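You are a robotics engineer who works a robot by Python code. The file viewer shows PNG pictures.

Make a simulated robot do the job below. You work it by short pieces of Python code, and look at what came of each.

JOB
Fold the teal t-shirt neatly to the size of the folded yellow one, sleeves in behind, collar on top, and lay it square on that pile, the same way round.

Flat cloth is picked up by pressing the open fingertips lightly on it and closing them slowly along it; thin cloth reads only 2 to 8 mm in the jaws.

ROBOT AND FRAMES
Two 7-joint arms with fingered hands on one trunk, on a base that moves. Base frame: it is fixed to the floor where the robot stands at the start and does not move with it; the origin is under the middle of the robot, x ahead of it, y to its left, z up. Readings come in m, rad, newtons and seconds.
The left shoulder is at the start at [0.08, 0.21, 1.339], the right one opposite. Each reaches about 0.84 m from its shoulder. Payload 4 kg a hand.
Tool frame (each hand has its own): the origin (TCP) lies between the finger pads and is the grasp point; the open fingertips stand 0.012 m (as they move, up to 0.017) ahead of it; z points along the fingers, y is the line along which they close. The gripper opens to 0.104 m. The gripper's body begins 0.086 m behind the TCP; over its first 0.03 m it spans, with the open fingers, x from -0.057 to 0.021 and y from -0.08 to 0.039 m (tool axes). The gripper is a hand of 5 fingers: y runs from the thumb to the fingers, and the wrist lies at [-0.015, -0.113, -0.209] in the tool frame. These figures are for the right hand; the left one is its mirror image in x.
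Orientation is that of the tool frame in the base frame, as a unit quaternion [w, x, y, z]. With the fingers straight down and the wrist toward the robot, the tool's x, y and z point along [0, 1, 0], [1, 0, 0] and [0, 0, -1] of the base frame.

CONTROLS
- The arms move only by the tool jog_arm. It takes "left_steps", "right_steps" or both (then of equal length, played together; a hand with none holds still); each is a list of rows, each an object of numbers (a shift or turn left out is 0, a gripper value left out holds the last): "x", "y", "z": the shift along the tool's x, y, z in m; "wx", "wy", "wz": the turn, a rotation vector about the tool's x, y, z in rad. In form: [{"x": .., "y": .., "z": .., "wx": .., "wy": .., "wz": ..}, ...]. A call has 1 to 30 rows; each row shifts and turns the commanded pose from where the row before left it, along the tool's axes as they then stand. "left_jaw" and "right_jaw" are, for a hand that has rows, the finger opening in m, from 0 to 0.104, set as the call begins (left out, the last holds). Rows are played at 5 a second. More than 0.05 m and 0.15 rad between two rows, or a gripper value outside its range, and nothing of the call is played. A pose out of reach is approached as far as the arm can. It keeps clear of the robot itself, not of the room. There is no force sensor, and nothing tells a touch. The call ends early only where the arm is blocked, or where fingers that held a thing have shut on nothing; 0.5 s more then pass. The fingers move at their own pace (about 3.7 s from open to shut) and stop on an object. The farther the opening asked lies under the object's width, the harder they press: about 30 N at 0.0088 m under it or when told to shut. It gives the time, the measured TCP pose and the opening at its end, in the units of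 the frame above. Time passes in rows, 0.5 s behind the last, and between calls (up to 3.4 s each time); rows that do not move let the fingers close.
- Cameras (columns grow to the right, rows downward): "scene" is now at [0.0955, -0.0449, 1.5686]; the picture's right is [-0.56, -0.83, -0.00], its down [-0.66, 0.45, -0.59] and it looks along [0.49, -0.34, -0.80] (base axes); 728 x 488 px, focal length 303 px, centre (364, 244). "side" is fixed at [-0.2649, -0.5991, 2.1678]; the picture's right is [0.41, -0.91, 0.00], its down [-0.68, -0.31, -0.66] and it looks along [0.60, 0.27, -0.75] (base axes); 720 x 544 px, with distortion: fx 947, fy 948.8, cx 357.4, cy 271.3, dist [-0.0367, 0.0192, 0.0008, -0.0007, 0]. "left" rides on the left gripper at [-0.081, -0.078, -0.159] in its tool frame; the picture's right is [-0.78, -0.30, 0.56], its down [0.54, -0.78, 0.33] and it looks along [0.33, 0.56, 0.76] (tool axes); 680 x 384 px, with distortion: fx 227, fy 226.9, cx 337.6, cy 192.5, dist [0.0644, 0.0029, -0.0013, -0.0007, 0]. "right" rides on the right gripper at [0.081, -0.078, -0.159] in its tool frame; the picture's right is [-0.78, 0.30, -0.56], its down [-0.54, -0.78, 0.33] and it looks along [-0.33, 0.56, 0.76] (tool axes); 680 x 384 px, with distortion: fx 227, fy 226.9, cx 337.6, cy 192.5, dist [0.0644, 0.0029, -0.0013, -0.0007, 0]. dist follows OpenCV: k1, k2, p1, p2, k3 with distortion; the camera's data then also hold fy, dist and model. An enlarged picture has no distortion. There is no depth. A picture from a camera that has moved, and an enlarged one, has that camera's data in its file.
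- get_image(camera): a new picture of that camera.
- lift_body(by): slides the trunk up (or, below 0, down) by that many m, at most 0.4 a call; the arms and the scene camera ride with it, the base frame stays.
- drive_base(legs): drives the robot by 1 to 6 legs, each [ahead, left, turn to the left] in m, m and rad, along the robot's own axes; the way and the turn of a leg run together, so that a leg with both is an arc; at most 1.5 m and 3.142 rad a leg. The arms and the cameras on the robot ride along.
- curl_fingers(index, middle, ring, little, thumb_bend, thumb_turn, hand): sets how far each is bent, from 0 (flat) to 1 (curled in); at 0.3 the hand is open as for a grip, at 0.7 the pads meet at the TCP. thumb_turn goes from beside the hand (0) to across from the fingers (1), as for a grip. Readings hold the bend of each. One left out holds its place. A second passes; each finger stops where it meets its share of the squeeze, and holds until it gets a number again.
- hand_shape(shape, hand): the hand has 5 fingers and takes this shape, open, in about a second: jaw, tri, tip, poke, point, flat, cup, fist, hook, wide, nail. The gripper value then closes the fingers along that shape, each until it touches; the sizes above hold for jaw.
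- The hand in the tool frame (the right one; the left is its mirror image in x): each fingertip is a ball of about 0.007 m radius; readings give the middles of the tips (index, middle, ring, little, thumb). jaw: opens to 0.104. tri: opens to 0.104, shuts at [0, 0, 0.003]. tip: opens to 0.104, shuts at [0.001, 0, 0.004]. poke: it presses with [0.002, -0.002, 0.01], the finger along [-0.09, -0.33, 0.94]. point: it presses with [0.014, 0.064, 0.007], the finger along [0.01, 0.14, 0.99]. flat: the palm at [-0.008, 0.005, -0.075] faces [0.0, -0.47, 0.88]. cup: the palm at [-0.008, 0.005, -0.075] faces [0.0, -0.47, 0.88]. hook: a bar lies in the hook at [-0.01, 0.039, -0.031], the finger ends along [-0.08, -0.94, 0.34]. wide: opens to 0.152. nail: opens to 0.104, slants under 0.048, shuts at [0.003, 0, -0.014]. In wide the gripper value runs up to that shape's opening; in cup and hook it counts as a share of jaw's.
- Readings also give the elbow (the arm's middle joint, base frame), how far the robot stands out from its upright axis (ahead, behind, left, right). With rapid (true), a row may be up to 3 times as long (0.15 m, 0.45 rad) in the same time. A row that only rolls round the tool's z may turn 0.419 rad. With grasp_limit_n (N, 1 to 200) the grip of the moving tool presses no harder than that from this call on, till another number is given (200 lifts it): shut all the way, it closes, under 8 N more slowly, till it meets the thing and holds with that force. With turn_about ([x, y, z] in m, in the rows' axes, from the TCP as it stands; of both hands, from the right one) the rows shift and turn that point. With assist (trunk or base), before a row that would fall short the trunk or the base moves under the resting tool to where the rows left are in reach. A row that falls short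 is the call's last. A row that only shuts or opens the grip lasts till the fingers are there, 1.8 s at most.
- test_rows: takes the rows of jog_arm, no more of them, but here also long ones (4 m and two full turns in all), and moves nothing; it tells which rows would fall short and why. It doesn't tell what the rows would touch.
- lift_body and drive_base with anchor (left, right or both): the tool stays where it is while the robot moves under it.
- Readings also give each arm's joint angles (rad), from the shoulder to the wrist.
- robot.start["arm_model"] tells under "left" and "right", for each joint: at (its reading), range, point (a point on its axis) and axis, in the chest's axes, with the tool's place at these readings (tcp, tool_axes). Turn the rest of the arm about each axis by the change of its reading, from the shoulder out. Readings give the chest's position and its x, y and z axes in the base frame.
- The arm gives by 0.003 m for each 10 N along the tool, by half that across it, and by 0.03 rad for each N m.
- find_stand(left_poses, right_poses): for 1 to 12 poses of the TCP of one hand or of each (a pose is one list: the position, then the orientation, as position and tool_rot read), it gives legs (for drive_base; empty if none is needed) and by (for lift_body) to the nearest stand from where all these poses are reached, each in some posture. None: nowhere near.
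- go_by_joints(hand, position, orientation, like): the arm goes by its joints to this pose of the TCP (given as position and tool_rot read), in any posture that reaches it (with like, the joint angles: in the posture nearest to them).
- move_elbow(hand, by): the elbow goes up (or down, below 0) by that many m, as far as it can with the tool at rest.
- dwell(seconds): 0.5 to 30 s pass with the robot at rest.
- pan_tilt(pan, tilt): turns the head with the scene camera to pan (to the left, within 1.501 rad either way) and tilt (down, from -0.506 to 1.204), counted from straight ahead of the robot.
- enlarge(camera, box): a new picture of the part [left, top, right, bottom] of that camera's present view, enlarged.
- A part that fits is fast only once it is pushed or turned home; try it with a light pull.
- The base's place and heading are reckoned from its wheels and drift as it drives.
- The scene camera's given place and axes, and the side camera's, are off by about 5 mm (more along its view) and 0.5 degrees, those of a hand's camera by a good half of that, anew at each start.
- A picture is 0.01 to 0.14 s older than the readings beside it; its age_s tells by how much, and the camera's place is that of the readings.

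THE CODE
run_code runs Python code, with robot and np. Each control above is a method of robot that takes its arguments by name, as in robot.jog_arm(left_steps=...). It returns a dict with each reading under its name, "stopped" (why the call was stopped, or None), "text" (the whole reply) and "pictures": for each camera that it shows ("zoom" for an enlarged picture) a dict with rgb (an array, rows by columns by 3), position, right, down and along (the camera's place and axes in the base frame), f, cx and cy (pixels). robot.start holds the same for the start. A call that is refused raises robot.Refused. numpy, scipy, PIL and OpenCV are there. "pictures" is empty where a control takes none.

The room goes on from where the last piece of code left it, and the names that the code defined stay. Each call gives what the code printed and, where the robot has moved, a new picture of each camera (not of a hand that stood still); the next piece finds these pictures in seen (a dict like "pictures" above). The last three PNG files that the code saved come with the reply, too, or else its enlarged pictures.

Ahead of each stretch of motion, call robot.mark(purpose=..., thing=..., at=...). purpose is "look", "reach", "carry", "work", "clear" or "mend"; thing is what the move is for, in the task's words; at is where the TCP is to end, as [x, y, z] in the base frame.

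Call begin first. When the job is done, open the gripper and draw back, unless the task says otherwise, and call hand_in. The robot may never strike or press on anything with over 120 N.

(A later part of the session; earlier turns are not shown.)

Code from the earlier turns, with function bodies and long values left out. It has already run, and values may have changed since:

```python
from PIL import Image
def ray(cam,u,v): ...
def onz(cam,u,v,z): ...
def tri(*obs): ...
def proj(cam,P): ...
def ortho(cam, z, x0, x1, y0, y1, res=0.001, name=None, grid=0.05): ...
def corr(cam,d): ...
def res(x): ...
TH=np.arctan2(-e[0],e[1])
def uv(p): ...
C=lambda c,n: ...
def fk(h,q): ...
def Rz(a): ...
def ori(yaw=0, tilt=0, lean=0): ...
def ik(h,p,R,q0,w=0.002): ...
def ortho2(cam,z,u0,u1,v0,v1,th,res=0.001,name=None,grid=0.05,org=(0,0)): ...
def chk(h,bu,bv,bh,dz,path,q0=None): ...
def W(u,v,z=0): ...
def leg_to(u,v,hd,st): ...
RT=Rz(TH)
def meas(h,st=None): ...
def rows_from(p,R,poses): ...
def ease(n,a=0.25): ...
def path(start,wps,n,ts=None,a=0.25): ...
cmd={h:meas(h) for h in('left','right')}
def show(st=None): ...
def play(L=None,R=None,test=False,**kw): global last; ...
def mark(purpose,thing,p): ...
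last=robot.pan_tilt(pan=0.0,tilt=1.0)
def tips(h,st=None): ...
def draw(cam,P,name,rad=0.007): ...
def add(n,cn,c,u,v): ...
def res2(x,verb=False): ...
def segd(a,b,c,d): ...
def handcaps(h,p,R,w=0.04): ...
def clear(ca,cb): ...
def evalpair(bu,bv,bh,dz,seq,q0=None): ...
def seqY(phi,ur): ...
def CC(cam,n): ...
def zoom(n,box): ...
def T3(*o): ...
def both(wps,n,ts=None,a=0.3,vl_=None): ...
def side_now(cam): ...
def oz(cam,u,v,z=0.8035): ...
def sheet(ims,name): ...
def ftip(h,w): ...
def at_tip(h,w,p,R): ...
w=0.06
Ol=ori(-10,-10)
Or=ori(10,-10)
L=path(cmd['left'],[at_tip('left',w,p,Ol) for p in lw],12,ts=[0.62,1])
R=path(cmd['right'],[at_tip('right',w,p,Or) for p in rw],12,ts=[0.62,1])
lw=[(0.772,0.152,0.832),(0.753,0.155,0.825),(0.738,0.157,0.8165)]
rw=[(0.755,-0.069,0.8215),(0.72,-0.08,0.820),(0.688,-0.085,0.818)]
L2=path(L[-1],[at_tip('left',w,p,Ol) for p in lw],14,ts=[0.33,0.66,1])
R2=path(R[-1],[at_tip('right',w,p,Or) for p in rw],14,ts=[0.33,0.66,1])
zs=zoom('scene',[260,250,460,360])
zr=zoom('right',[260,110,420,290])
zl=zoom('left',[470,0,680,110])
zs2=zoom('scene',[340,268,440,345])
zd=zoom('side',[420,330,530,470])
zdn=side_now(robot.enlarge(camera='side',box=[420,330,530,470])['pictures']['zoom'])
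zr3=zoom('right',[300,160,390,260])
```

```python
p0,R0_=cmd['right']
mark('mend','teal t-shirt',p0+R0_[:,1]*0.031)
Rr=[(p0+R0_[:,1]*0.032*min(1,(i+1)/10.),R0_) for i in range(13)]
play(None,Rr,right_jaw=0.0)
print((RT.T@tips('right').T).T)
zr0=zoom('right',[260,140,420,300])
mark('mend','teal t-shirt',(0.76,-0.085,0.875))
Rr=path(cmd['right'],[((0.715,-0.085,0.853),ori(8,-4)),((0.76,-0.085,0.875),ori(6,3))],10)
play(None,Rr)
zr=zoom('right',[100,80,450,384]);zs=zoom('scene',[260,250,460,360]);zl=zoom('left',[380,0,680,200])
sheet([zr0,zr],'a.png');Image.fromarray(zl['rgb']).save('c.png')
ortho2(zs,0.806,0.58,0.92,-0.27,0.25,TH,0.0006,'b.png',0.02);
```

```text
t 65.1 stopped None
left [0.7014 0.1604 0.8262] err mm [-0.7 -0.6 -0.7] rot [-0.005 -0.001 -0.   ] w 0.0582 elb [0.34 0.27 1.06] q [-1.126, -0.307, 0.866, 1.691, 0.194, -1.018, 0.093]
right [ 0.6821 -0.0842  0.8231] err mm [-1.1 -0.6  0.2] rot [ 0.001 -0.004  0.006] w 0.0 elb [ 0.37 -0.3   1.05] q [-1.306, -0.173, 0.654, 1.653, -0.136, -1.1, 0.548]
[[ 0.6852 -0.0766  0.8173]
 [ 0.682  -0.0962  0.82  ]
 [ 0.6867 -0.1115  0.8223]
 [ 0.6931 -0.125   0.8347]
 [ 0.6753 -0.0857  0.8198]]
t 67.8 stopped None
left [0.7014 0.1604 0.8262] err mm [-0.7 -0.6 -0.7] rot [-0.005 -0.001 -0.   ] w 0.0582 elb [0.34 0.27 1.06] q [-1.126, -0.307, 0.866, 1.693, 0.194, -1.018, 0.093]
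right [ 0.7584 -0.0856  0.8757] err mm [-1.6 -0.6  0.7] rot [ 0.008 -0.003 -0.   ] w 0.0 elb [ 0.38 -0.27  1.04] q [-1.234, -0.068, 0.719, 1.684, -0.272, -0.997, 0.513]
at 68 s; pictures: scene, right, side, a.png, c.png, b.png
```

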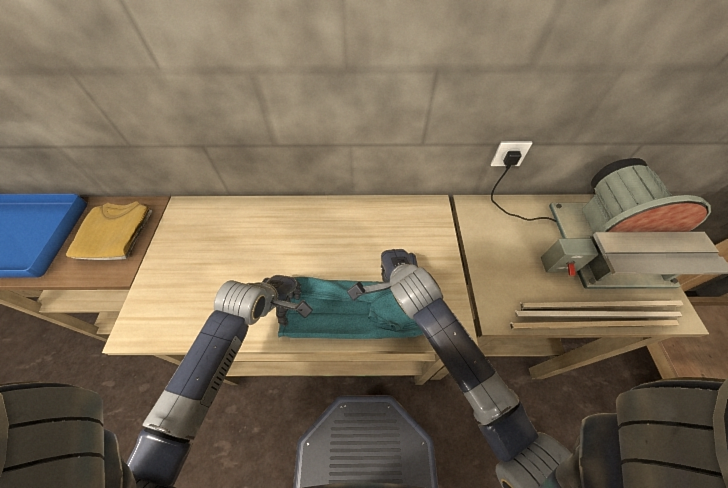

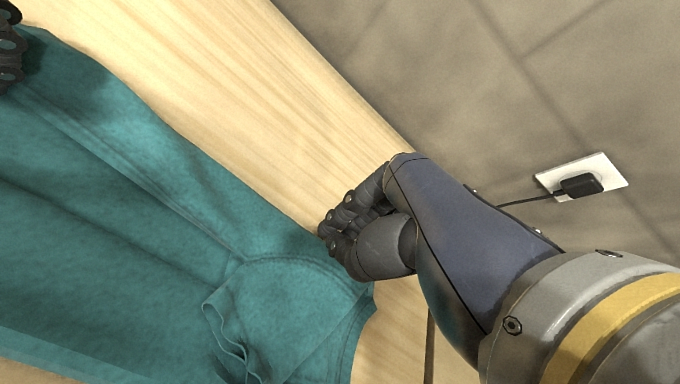

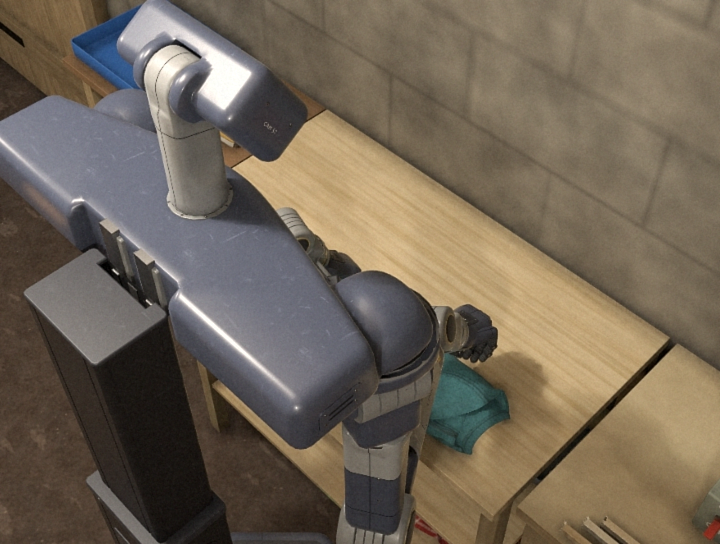

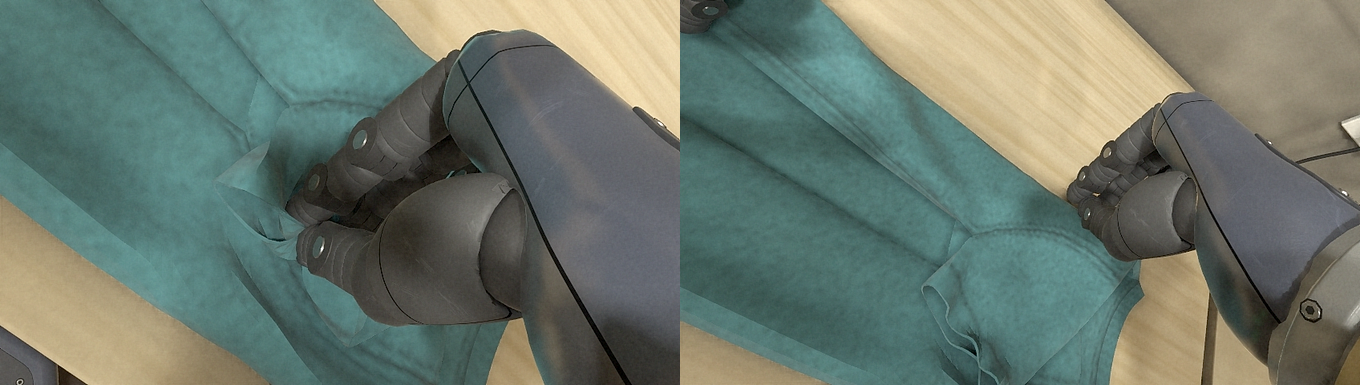

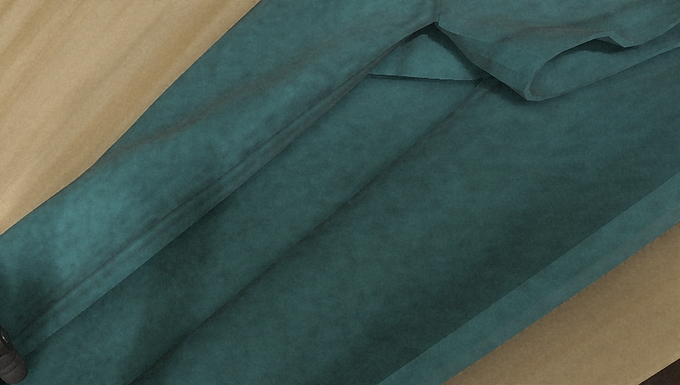

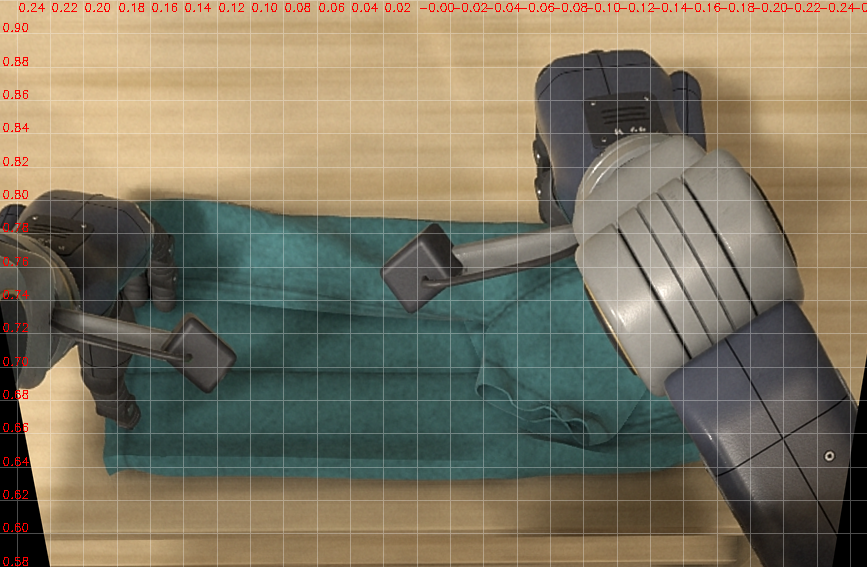

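```python
w=0.018
Or=ori(5,4)
gr=np.array([0.7275,0.0,0.8135])
R=path(cmd['right'],[((0.735,-0.02,0.865),ori(5,4)),(gr+[0,0,0.015],Or),(gr,Or)],12,ts=[0.5,0.85,1],a=0.35)
L=path(cmd['left'],[((0.703,0.166,0.86),ori(-10,-8)),((0.715,0.21,0.915),ori(0,0))],7,ts=[0.35,1]);L=L+[L[-1]]*5
print(min(clear(handcaps('left',*a,0.03),handcaps('right',*b,w)) for a,b in zip(L,R)))
mark('mend','teal t-shirt',gr)
play(L,R,right_jaw=w,left_jaw=0.012)
print((RT.T@tips('right').T).T)
zr=zoom('right',[180,100,450,384]);zs=zoom('scene',[260,250,460,360])
ortho2(zs,0.806,0.58,0.92,-0.27,0.25,TH,0.0006,'b.png',0.02);Image.fromarray(zr['rgb']).save('a.png')
```

```text
0.024787301168842087
t 70.7 stopped None
left [0.7136 0.2099 0.9141] err mm [-1.4 -0.1 -0.9] rot [ 0.001 -0.003 -0.003] w 0.0123 elb [0.31 0.29 1.07] q [-0.997, -0.429, 0.876, 1.97, 0.194, -1.044, 0.22]
right [0.7255 0.     0.815 ] err mm [-2.   0.   1.5] rot [ 0.002 -0.004  0.004] w 0.0168 elb [ 0.39 -0.24  1.04] q [-1.335, 0.03, 0.546, 1.401, -0.585, -0.923, 0.946]
[[ 0.741   0.0075  0.8113]
 [ 0.7426 -0.0093  0.8124]
 [ 0.7448 -0.0253  0.8163]
 [ 0.7462 -0.04    0.8284]
 [ 0.7091 -0.0012  0.8102]]
at 71 s; pictures: scene, right, left, side, b.png, a.png
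```

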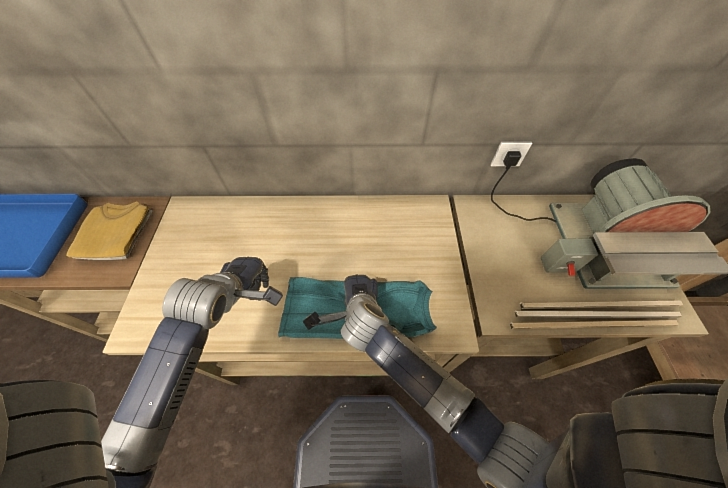

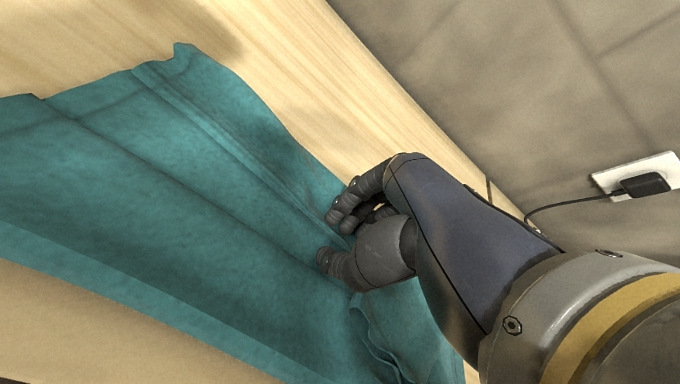

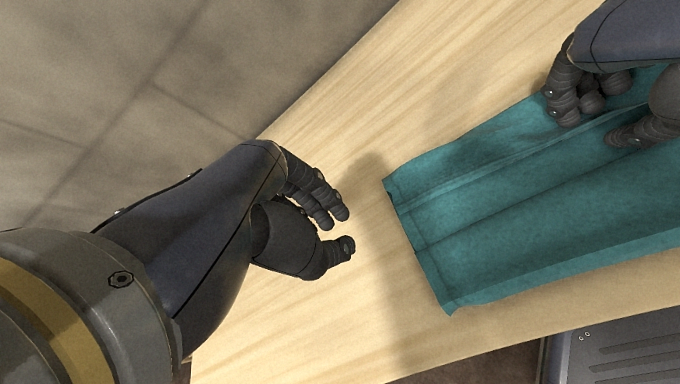

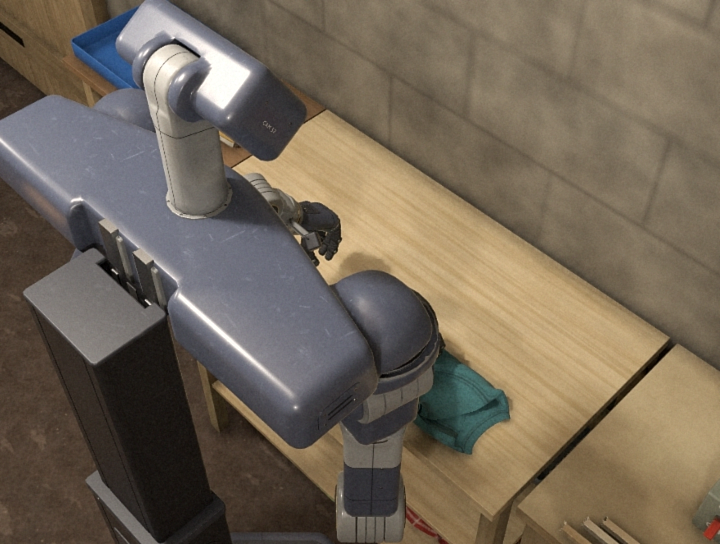

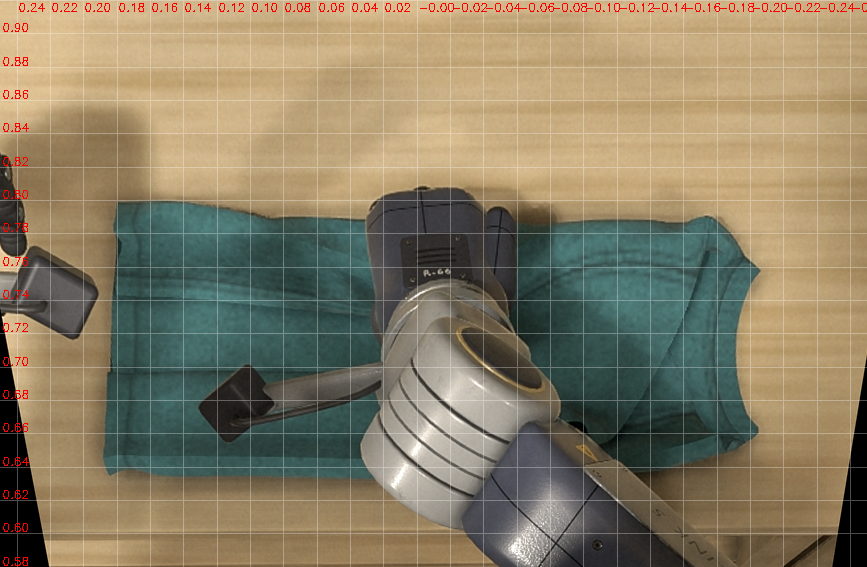

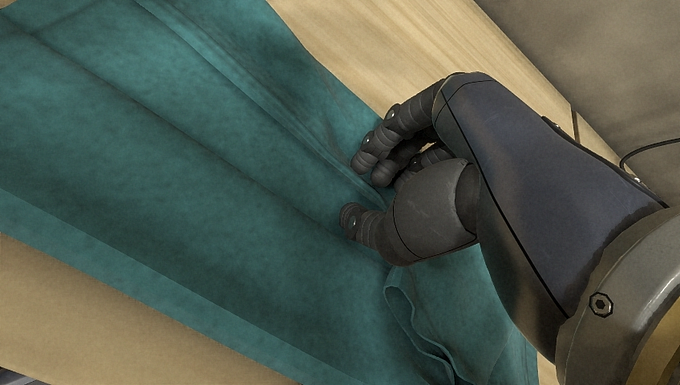

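```python
d=np.array([np.cos(np.radians(5)),np.sin(np.radians(5)),0])
R=[(gr+d*0.0175*min(1,(i+1)/6.)+[0,0,-0.0015],ori(5,4-2*min(1,(i+1)/6.))) for i in range(8)]
mark('mend','teal t-shirt',R[-1][0])
play(None,R,right_jaw=0.052)
print((RT.T@tips('right').T).T)
zr=zoom('right',[180,100,450,384]);zs=zoom('scene',[260,250,460,360]);zl=zoom('left',[380,0,680,320])
ortho2(zs,0.806,0.58,0.92,-0.27,0.25,TH,0.0006,'b.png',0.02);sheet([zr,zl],'a.png')
```

```text
t 72.8 stopped None
left [0.7137 0.2099 0.9141] err mm [-1.3 -0.1 -0.9] rot [-0.001 -0.002 -0.003] w 0.0123 elb [0.31 0.29 1.07] q [-0.997, -0.429, 0.876, 1.97, 0.195, -1.044, 0.22]
right [0.7436 0.0015 0.8141] err mm [-1.4 -0.1  2.1] rot [-0.    -0.002  0.003] w 0.023 elb [ 0.39 -0.22  1.04] q [-1.272, 0.105, 0.583, 1.349, -0.541, -0.911, 0.817]
[[ 0.7597  0.0092  0.8122]
 [ 0.7642 -0.0076  0.8121]
 [ 0.7607 -0.0238  0.8142]
 [ 0.764  -0.04    0.8259]
 [ 0.7304  0.0004  0.8118]]
at 73 s; pictures: scene, right, side, b.png, a.png
```

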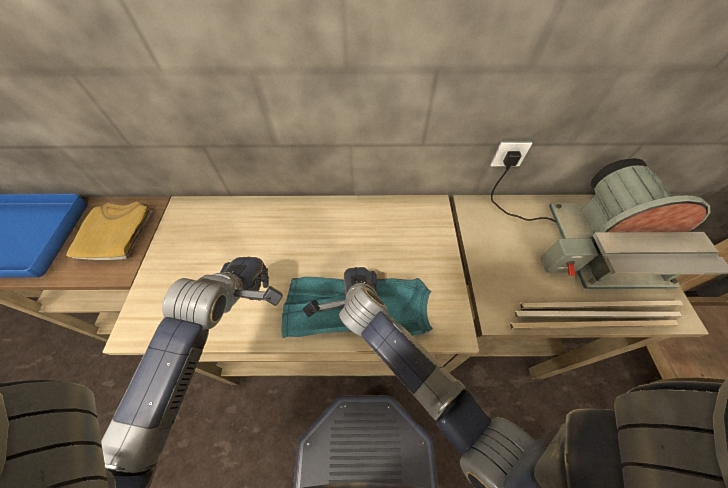

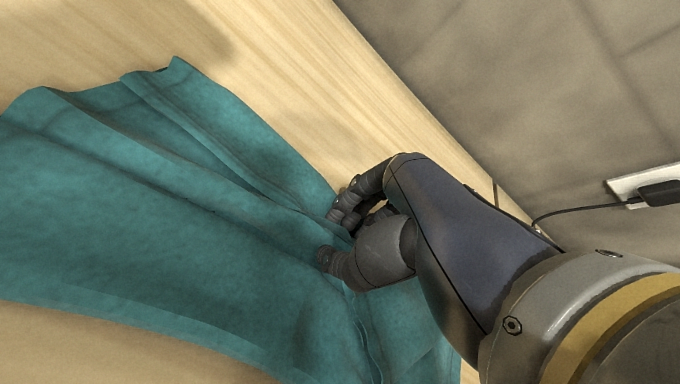

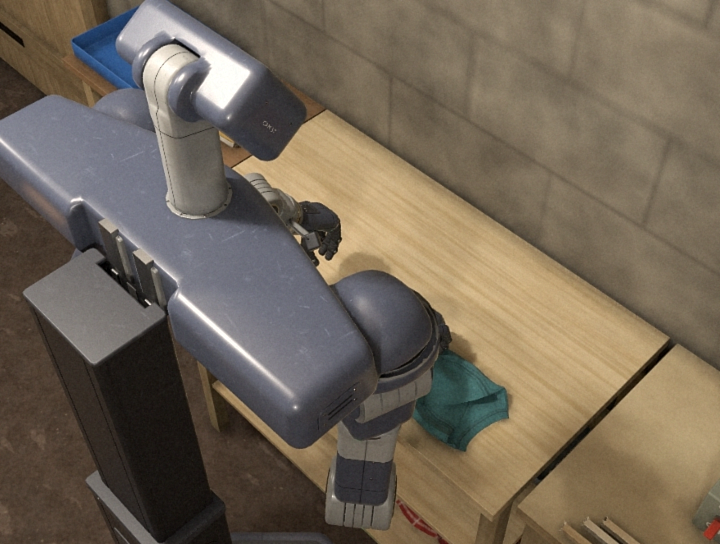

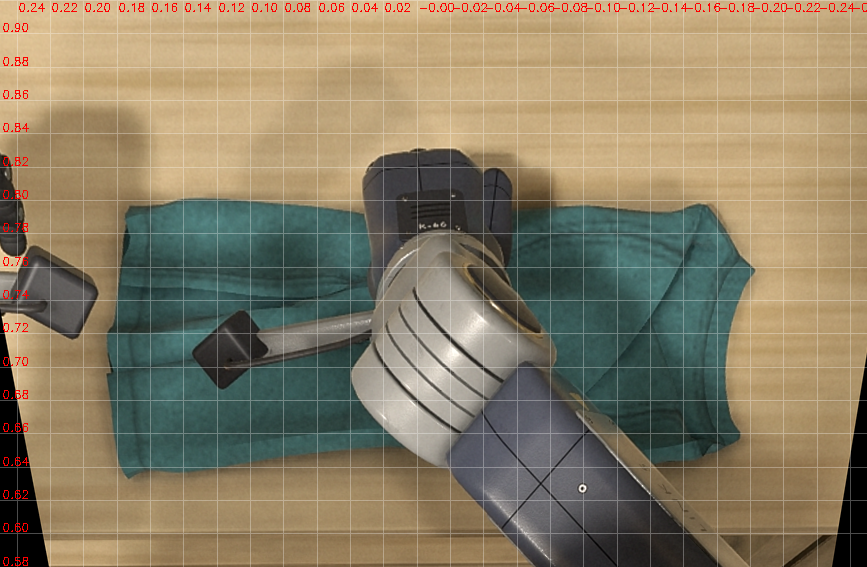

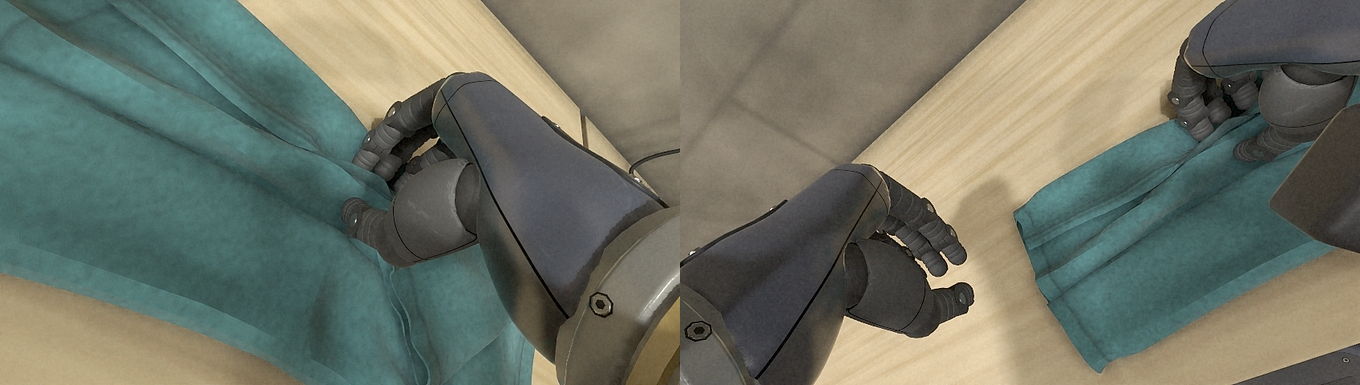

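```python
print(last['text'])
zr=zoom('right',[0,40,400,330]);zd=zoom('side',[400,330,530,470])
```

```text
time: 72.8
left_position: [0.7409, -0.0673, 0.9141]
left_tool_rot: [0.001, 0.828, 0.561, 0.0]
left_gripper_width: 0.0123
left_shape: jaw
left_bend: [0.65, 0.66, 0.65, 0.65, 0.65, 1.0]
left_fingertips: [[-0.0057, 0.0131, 0.0038], [0.0111, 0.0125, 0.0043], [0.0273, 0.0136, 0.0006], [0.0424, 0.0148, -0.0124], [-0.0005, -0.0144, 0.0023]]
left_joint angles: [-0.997, -0.429, 0.876, 1.97, 0.195, -1.044, 0.22]
left_elbow: [0.393, 0.154, 1.072]
right_position: [0.692, -0.2721, 0.8141]
right_tool_rot: [0.015, 0.801, 0.599, 0.011]
right_gripper_width: 0.023
right_shape: jaw
right_bend: [0.64, 0.6, 0.64, 0.64, 0.63, 1.0]
right_fingertips: [[0.0062, 0.0167, 0.0025], [-0.0109, 0.0196, 0.0027], [-0.0267, 0.0148, 0.0005], [-0.0431, 0.017, -0.0112], [0.0001, -0.0133, 0.0018]]
right_joint angles: [-1.272, 0.105, 0.583, 1.349, -0.541, -0.911, 0.817]
right_elbow: [0.286, -0.35, 1.039]
right joints allow a turn about the tool's z of: [2.094, -2.967]
trunk travel left (down, up): [-0.714, 0.126]
robot x, y, heading: [0.2886, -0.1424, -0.367]
stands out: [0.48, 0.27, 0.38, 0.29]
chest position: [0.2883, -0.1432, 1.3394]
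chest axes: [[0.9335, -0.3585, -0.0011], [0.3585, 0.9335, -0.0007], [0.0013, 0.0003, 1.0]]
head pan, tilt: [0.0, 1.002]
at 74 s; pictures: 117_zoom.png, 118_zoom.png
```

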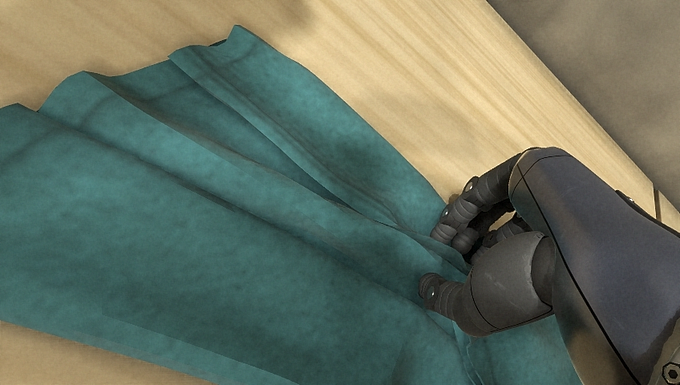

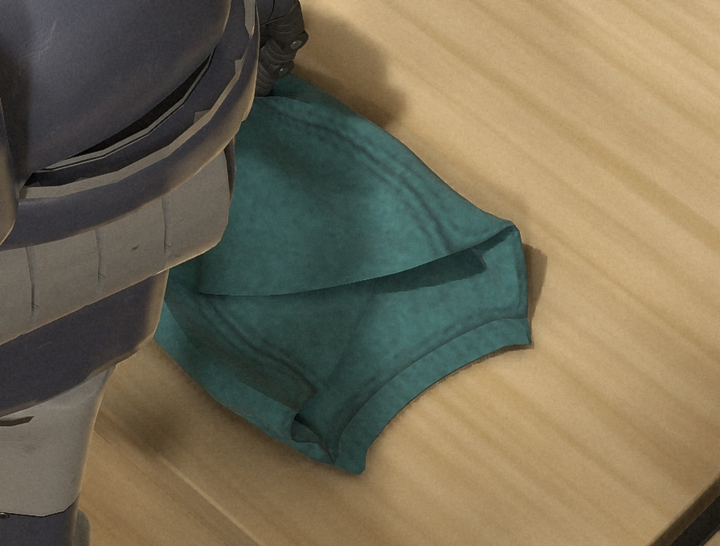

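```python
p0,R0_=cmd['right'];tb=np.array([0,-0.0133,0.002]);pt=p0+R0_@tb
R=[(pt-ori(5,t)@tb+[0,0,0.0004],ori(5,t)) for t in(3.5,5,6,6,6,6)]
mark('mend','teal t-shirt',R[-1][0])
play(None,R,right_jaw=0.052)
print((RT.T@tips('right').T).T,last['right_fingertips'],last['right_bend'])
zr=zoom('right',[0,40,450,384]);zs=zoom('scene',[260,250,460,360]);zl=zoom('left',[380,0,680,320])
ortho2(zs,0.806,0.58,0.92,-0.27,0.25,TH,0.0006,'b.png',0.02);sheet([zr,zl],'a.png')
```

```text
t 75.5 stopped None
left [0.7138 0.2099 0.914 ] err mm [-1.2 -0.1 -1. ] rot [ 0.001 -0.003 -0.003] w 0.0123 elb [0.31 0.29 1.07] q [-0.997, -0.428, 0.878, 1.97, 0.195, -1.044, 0.218]
right [0.7434 0.002  0.815 ] err mm [-1.4  0.5  1.7] rot [-0.001  0.     0.002] w 0.0208 elb [ 0.39 -0.23  1.04] q [-1.302, 0.066, 0.56, 1.356, -0.621, -0.871, 0.929]
[[ 0.7613  0.0095  0.8132]
 [ 0.764  -0.0071  0.8144]
 [ 0.7601 -0.0234  0.816 ]
 [ 0.7616 -0.0384  0.8277]
 [ 0.7272  0.0008  0.8101]] [[0.0058, 0.0183, 0.0037], [-0.0109, 0.0196, 0.0027], [-0.0268, 0.0144, 0.0005], [-0.0419, 0.0158, -0.0111], [0.0002, -0.0166, 0.0032]] [0.62, 0.61, 0.65, 0.65, 0.63, 1.0]
at 76 s; pictures: scene, right, side, b.png, a.png
```

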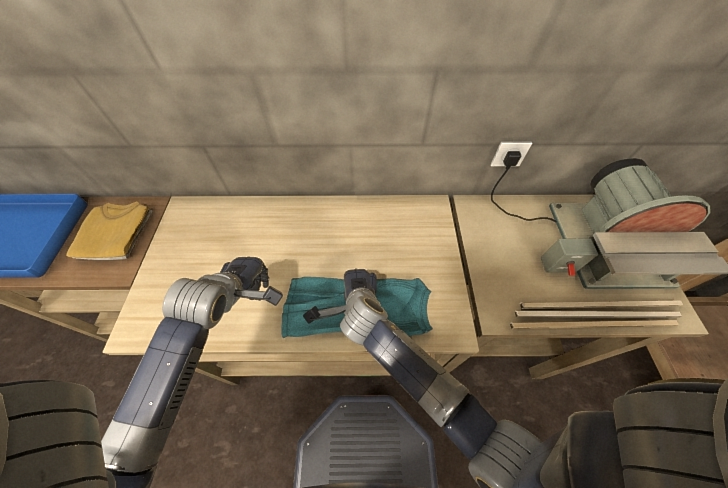

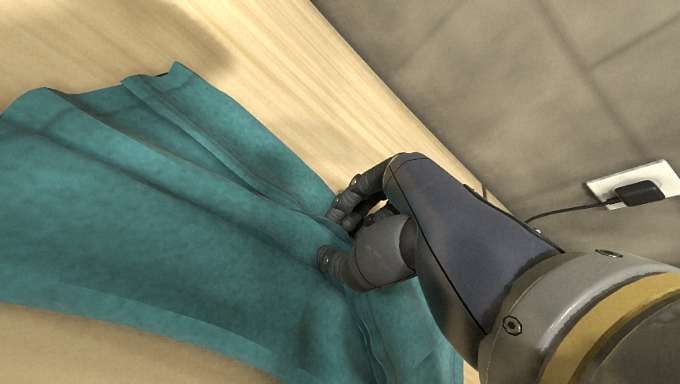

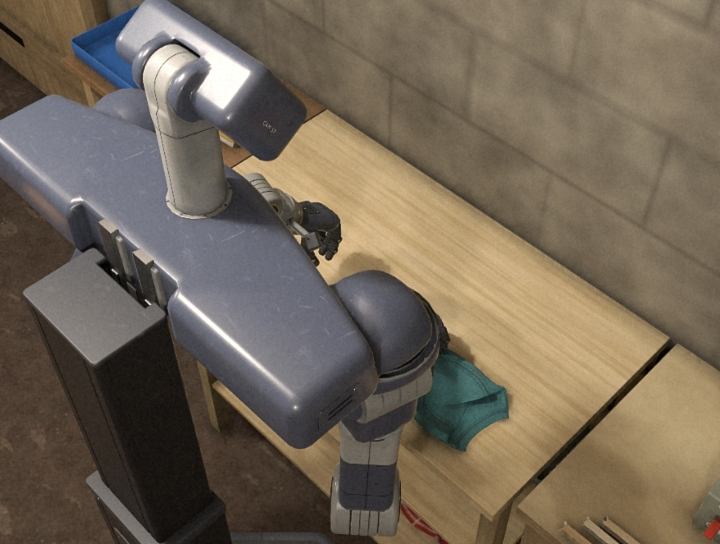

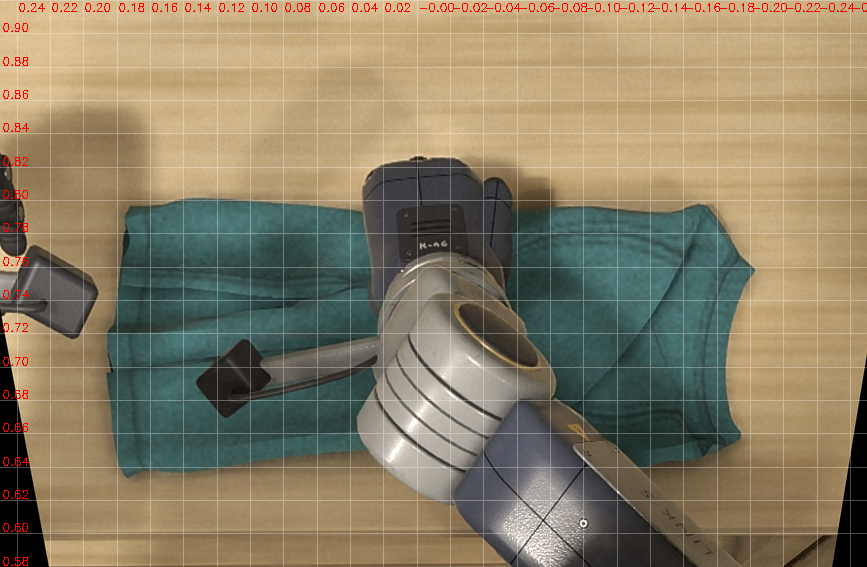

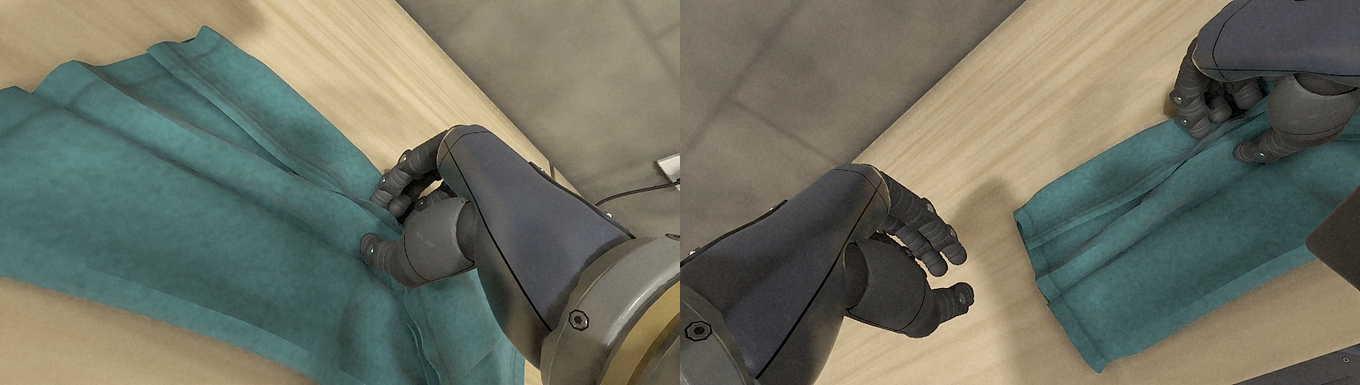

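```python
p0,R0_=cmd['right'];tb=np.array([0,-0.0166,0.003]);pt=p0+R0_@tb
R=[(pt-ori(5,t)@tb-[0.0008*i,0,0],ori(5,t)) for i,t in enumerate((9,13,17,21,24))];R+=[R[-1]]*3
mark('mend','teal t-shirt',R[-1][0])
play(None,R)
print((RT.T@tips('right').T).T,last['right_fingertips'],last['right_bend'])
zr=zoom('right',[0,40,450,384]);zs=zoom('scene',[260,250,460,360]);zl=zoom('left',[380,0,680,320])
ortho2(zs,0.806,0.58,0.92,-0.27,0.25,TH,0.0006,'b.png',0.02);sheet([zr,zl],'a.png')
```

```text
t 77.2 stopped None
left [0.7138 0.2097 0.9141] err mm [-1.2 -0.3 -0.9] rot [ 0.001 -0.003 -0.003] w 0.0123 elb [0.31 0.29 1.07] q [-0.997, -0.428, 0.878, 1.97, 0.195, -1.044, 0.218]
right [0.7381 0.0011 0.8191] err mm [-1.2 -0.2  1. ] rot [ 0.003 -0.005  0.002] w 0.0207 elb [ 0.39 -0.27  1.04] q [-1.407, -0.063, 0.433, 1.299, -1.161, -0.82, 1.571]
[[ 0.7557  0.0085  0.8233]
 [ 0.758  -0.008   0.8247]
 [ 0.7538 -0.0244  0.8245]
 [ 0.7517 -0.0397  0.8356]
 [ 0.7251  0.0002  0.8103]] [[0.0058, 0.0183, 0.0037], [-0.0109, 0.0196, 0.0027], [-0.0268, 0.0144, 0.0005], [-0.0419, 0.0158, -0.0111], [0.0002, -0.0155, 0.0027]] [0.62, 0.61, 0.65, 0.65, 0.63, 1.0]
at 77 s; pictures: scene, right, side, b.png, a.png
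```

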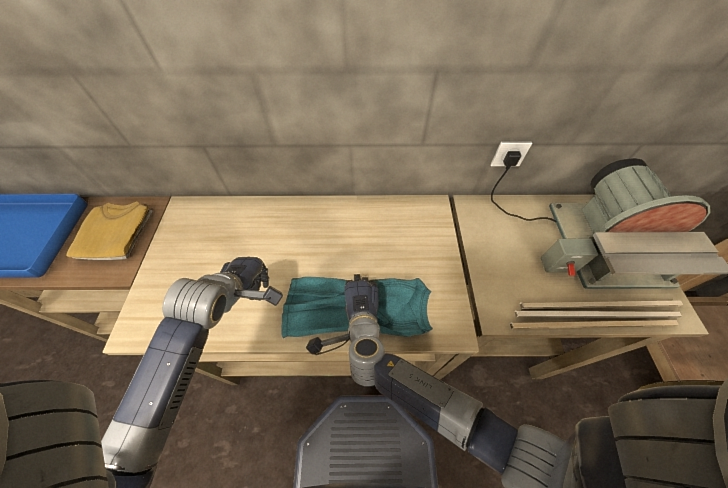

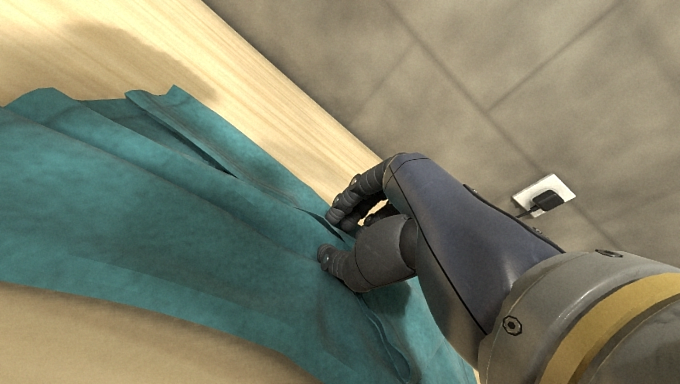

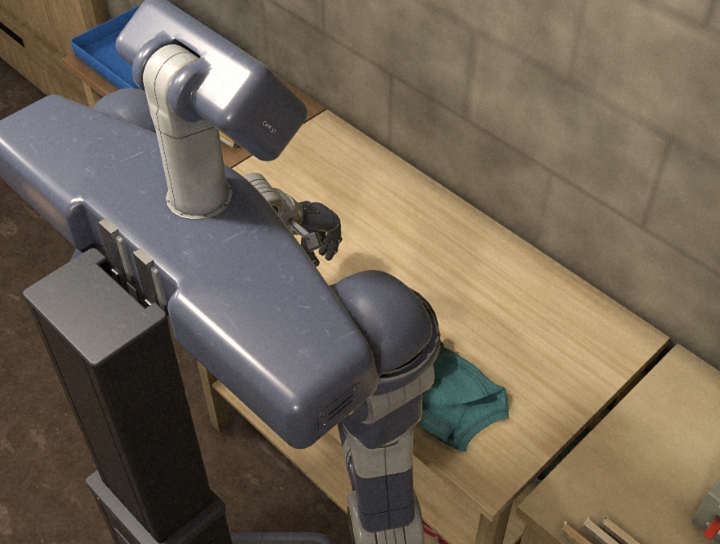

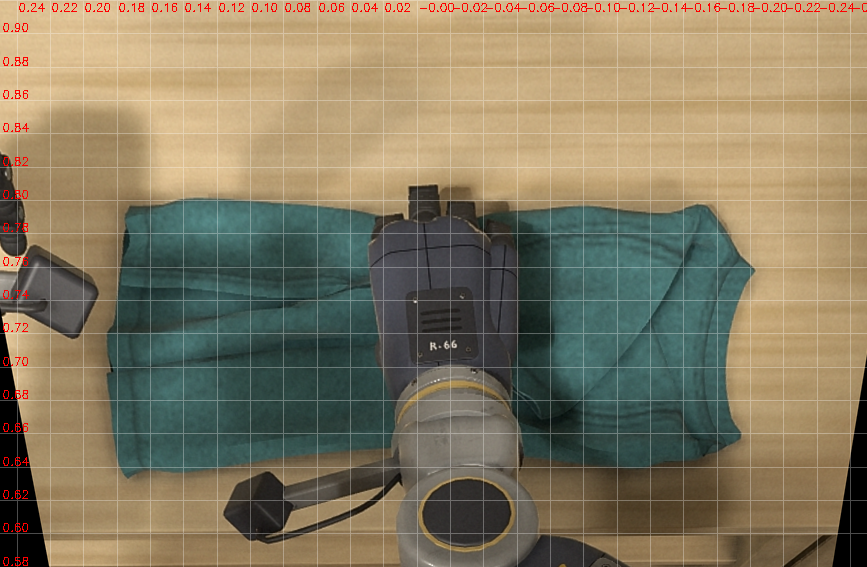

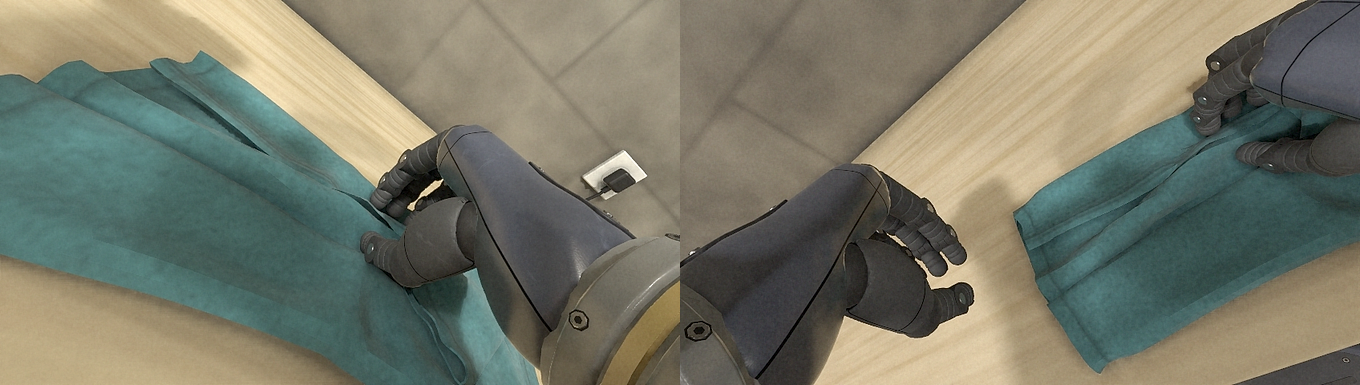

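```python
p0,R0_=cmd['right']
R=path(cmd['right'],[(p0+[-0.004,0,-0.0008],ori(5,25)),(p0+[-0.020,-0.001,-0.0008],ori(5,27))],6,a=0.3)
mark('mend','teal t-shirt',R[-1][0])
play(None,R)
print((RT.T@tips('right').T).T,last['right_fingertips'],last['right_bend'])
zr=zoom('right',[0,40,450,384]);zs=zoom('scene',[260,250,460,360]);zl=zoom('left',[380,0,680,320])
ortho2(zs,0.806,0.58,0.92,-0.27,0.25,TH,0.0006,'b.png',0.02);sheet([zr,zl],'a.png')
```

```text
t 78.8 stopped None
left [0.7139 0.2098 0.9141] err mm [-1.1 -0.2 -0.9] rot [ 0.001 -0.003 -0.003] w 0.0123 elb [0.31 0.29 1.07] q [-0.998, -0.428, 0.88, 1.972, 0.195, -1.047, 0.218]
right [0.7184 0.0002 0.8187] err mm [-0.9 -0.1  1.4] rot [-0.001 -0.002  0.003] w 0.0205 elb [ 0.39 -0.29  1.04] q [-1.574, -0.112, 0.471, 1.304, -1.218, -0.92, 1.703]
[[ 0.7357  0.0076  0.8237]
 [ 0.7379 -0.009   0.8252]
 [ 0.7338 -0.0253  0.8248]
 [ 0.7311 -0.0407  0.8358]
 [ 0.707   0.0012  0.81  ]] [[0.0058, 0.0183, 0.0037], [-0.0109, 0.0196, 0.0027], [-0.0268, 0.0144, 0.0005], [-0.0419, 0.0158, -0.0111], [0.002, -0.014, 0.0026]] [0.62, 0.61, 0.65, 0.65, 0.63, 1.0]
at 79 s; pictures: scene, right, side, b.png, a.png
```

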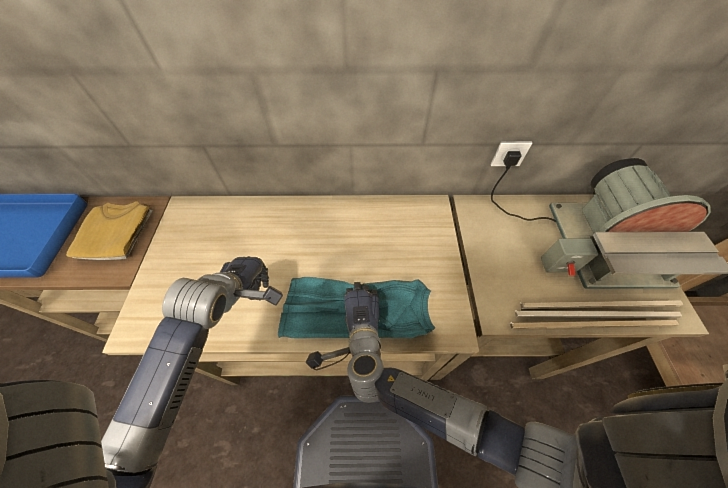

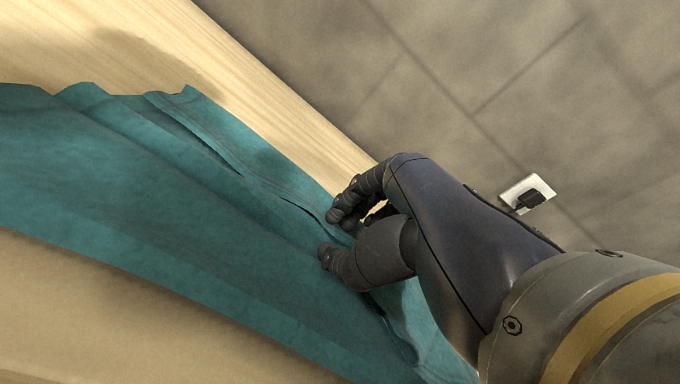

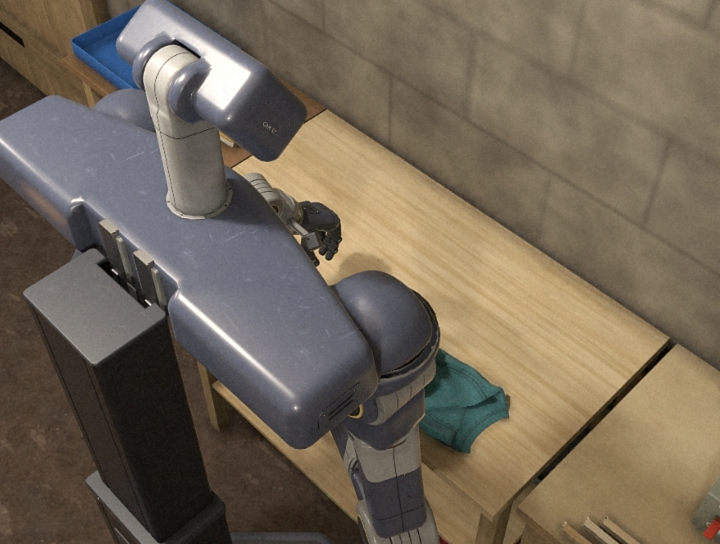

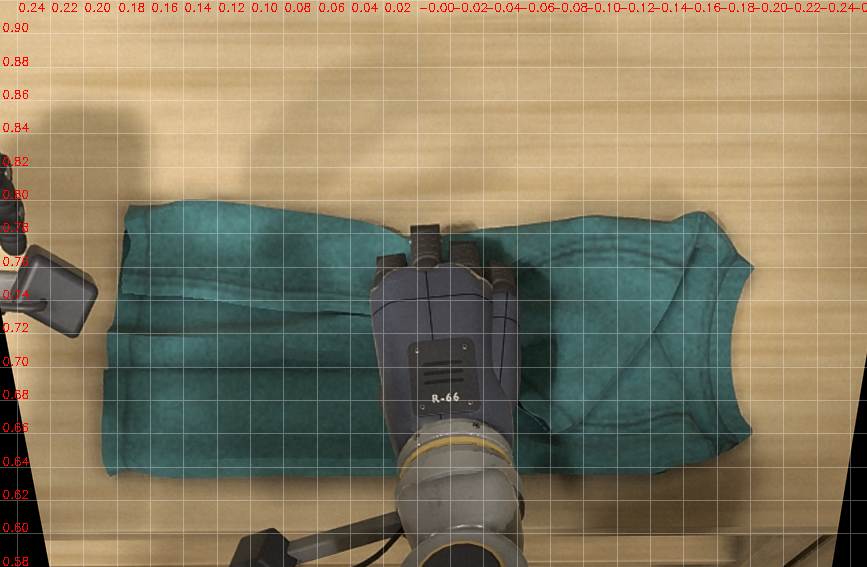

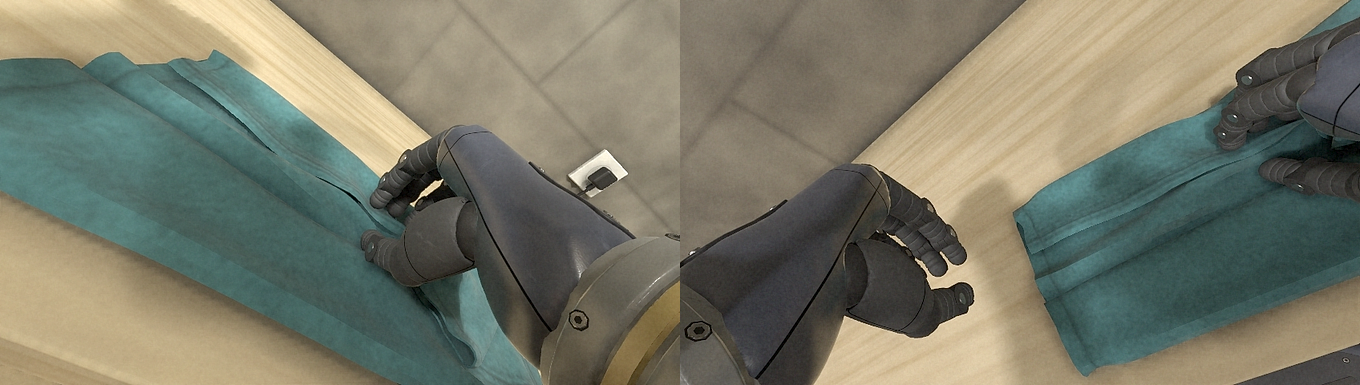

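```python
p0,R0_=cmd['right']
R=path(cmd['right'],[(p0+[-0.002,0,0.03],ori(5,24)),((0.72,-0.06,0.90),ori(20,12)),((0.72,-0.15,0.93),ori(40,3))],12,ts=[0.3,0.65,1])
mark('clear','teal t-shirt',R[-1][0])
play(None,R,right_jaw=0.03)
print(last['right_fingertips'],last['right_bend'])
zr=zoom('right',[0,0,380,384]);zs=zoom('scene',[260,250,460,360]);zl=zoom('left',[380,0,680,320])
ortho2(zs,0.806,0.58,0.92,-0.27,0.25,TH,0.0006,'b.png',0.02);sheet([zr,zl],'a.png');sheet([zs],'c.png')
```

```text
t 81.8 stopped None
left [0.7138 0.2091 0.9142] err mm [-1.2 -0.9 -0.8] rot [ 0.001 -0.003 -0.003] w 0.0123 elb [0.31 0.29 1.07] q [-0.997, -0.428, 0.878, 1.972, 0.195, -1.045, 0.22]
right [ 0.7186 -0.1513  0.9307] err mm [-1.4 -1.3  0.7] rot [ 0.005 -0.001  0.004] w 0.0302 elb [ 0.39 -0.42  1.1 ] q [-1.616, -0.648, 1.131, 1.93, 0.651, -0.911, -0.112]
[[0.0061, 0.0222, 0.0038], [-0.0117, 0.0222, 0.0047], [-0.0264, 0.0221, 0.0004], [-0.0421, 0.0235, -0.0126], [0.0004, -0.023, 0.0026]] [0.58, 0.59, 0.59, 0.59, 0.58, 1.0]
at 82 s; pictures: scene, right, side, b.png, a.png, c.png
```

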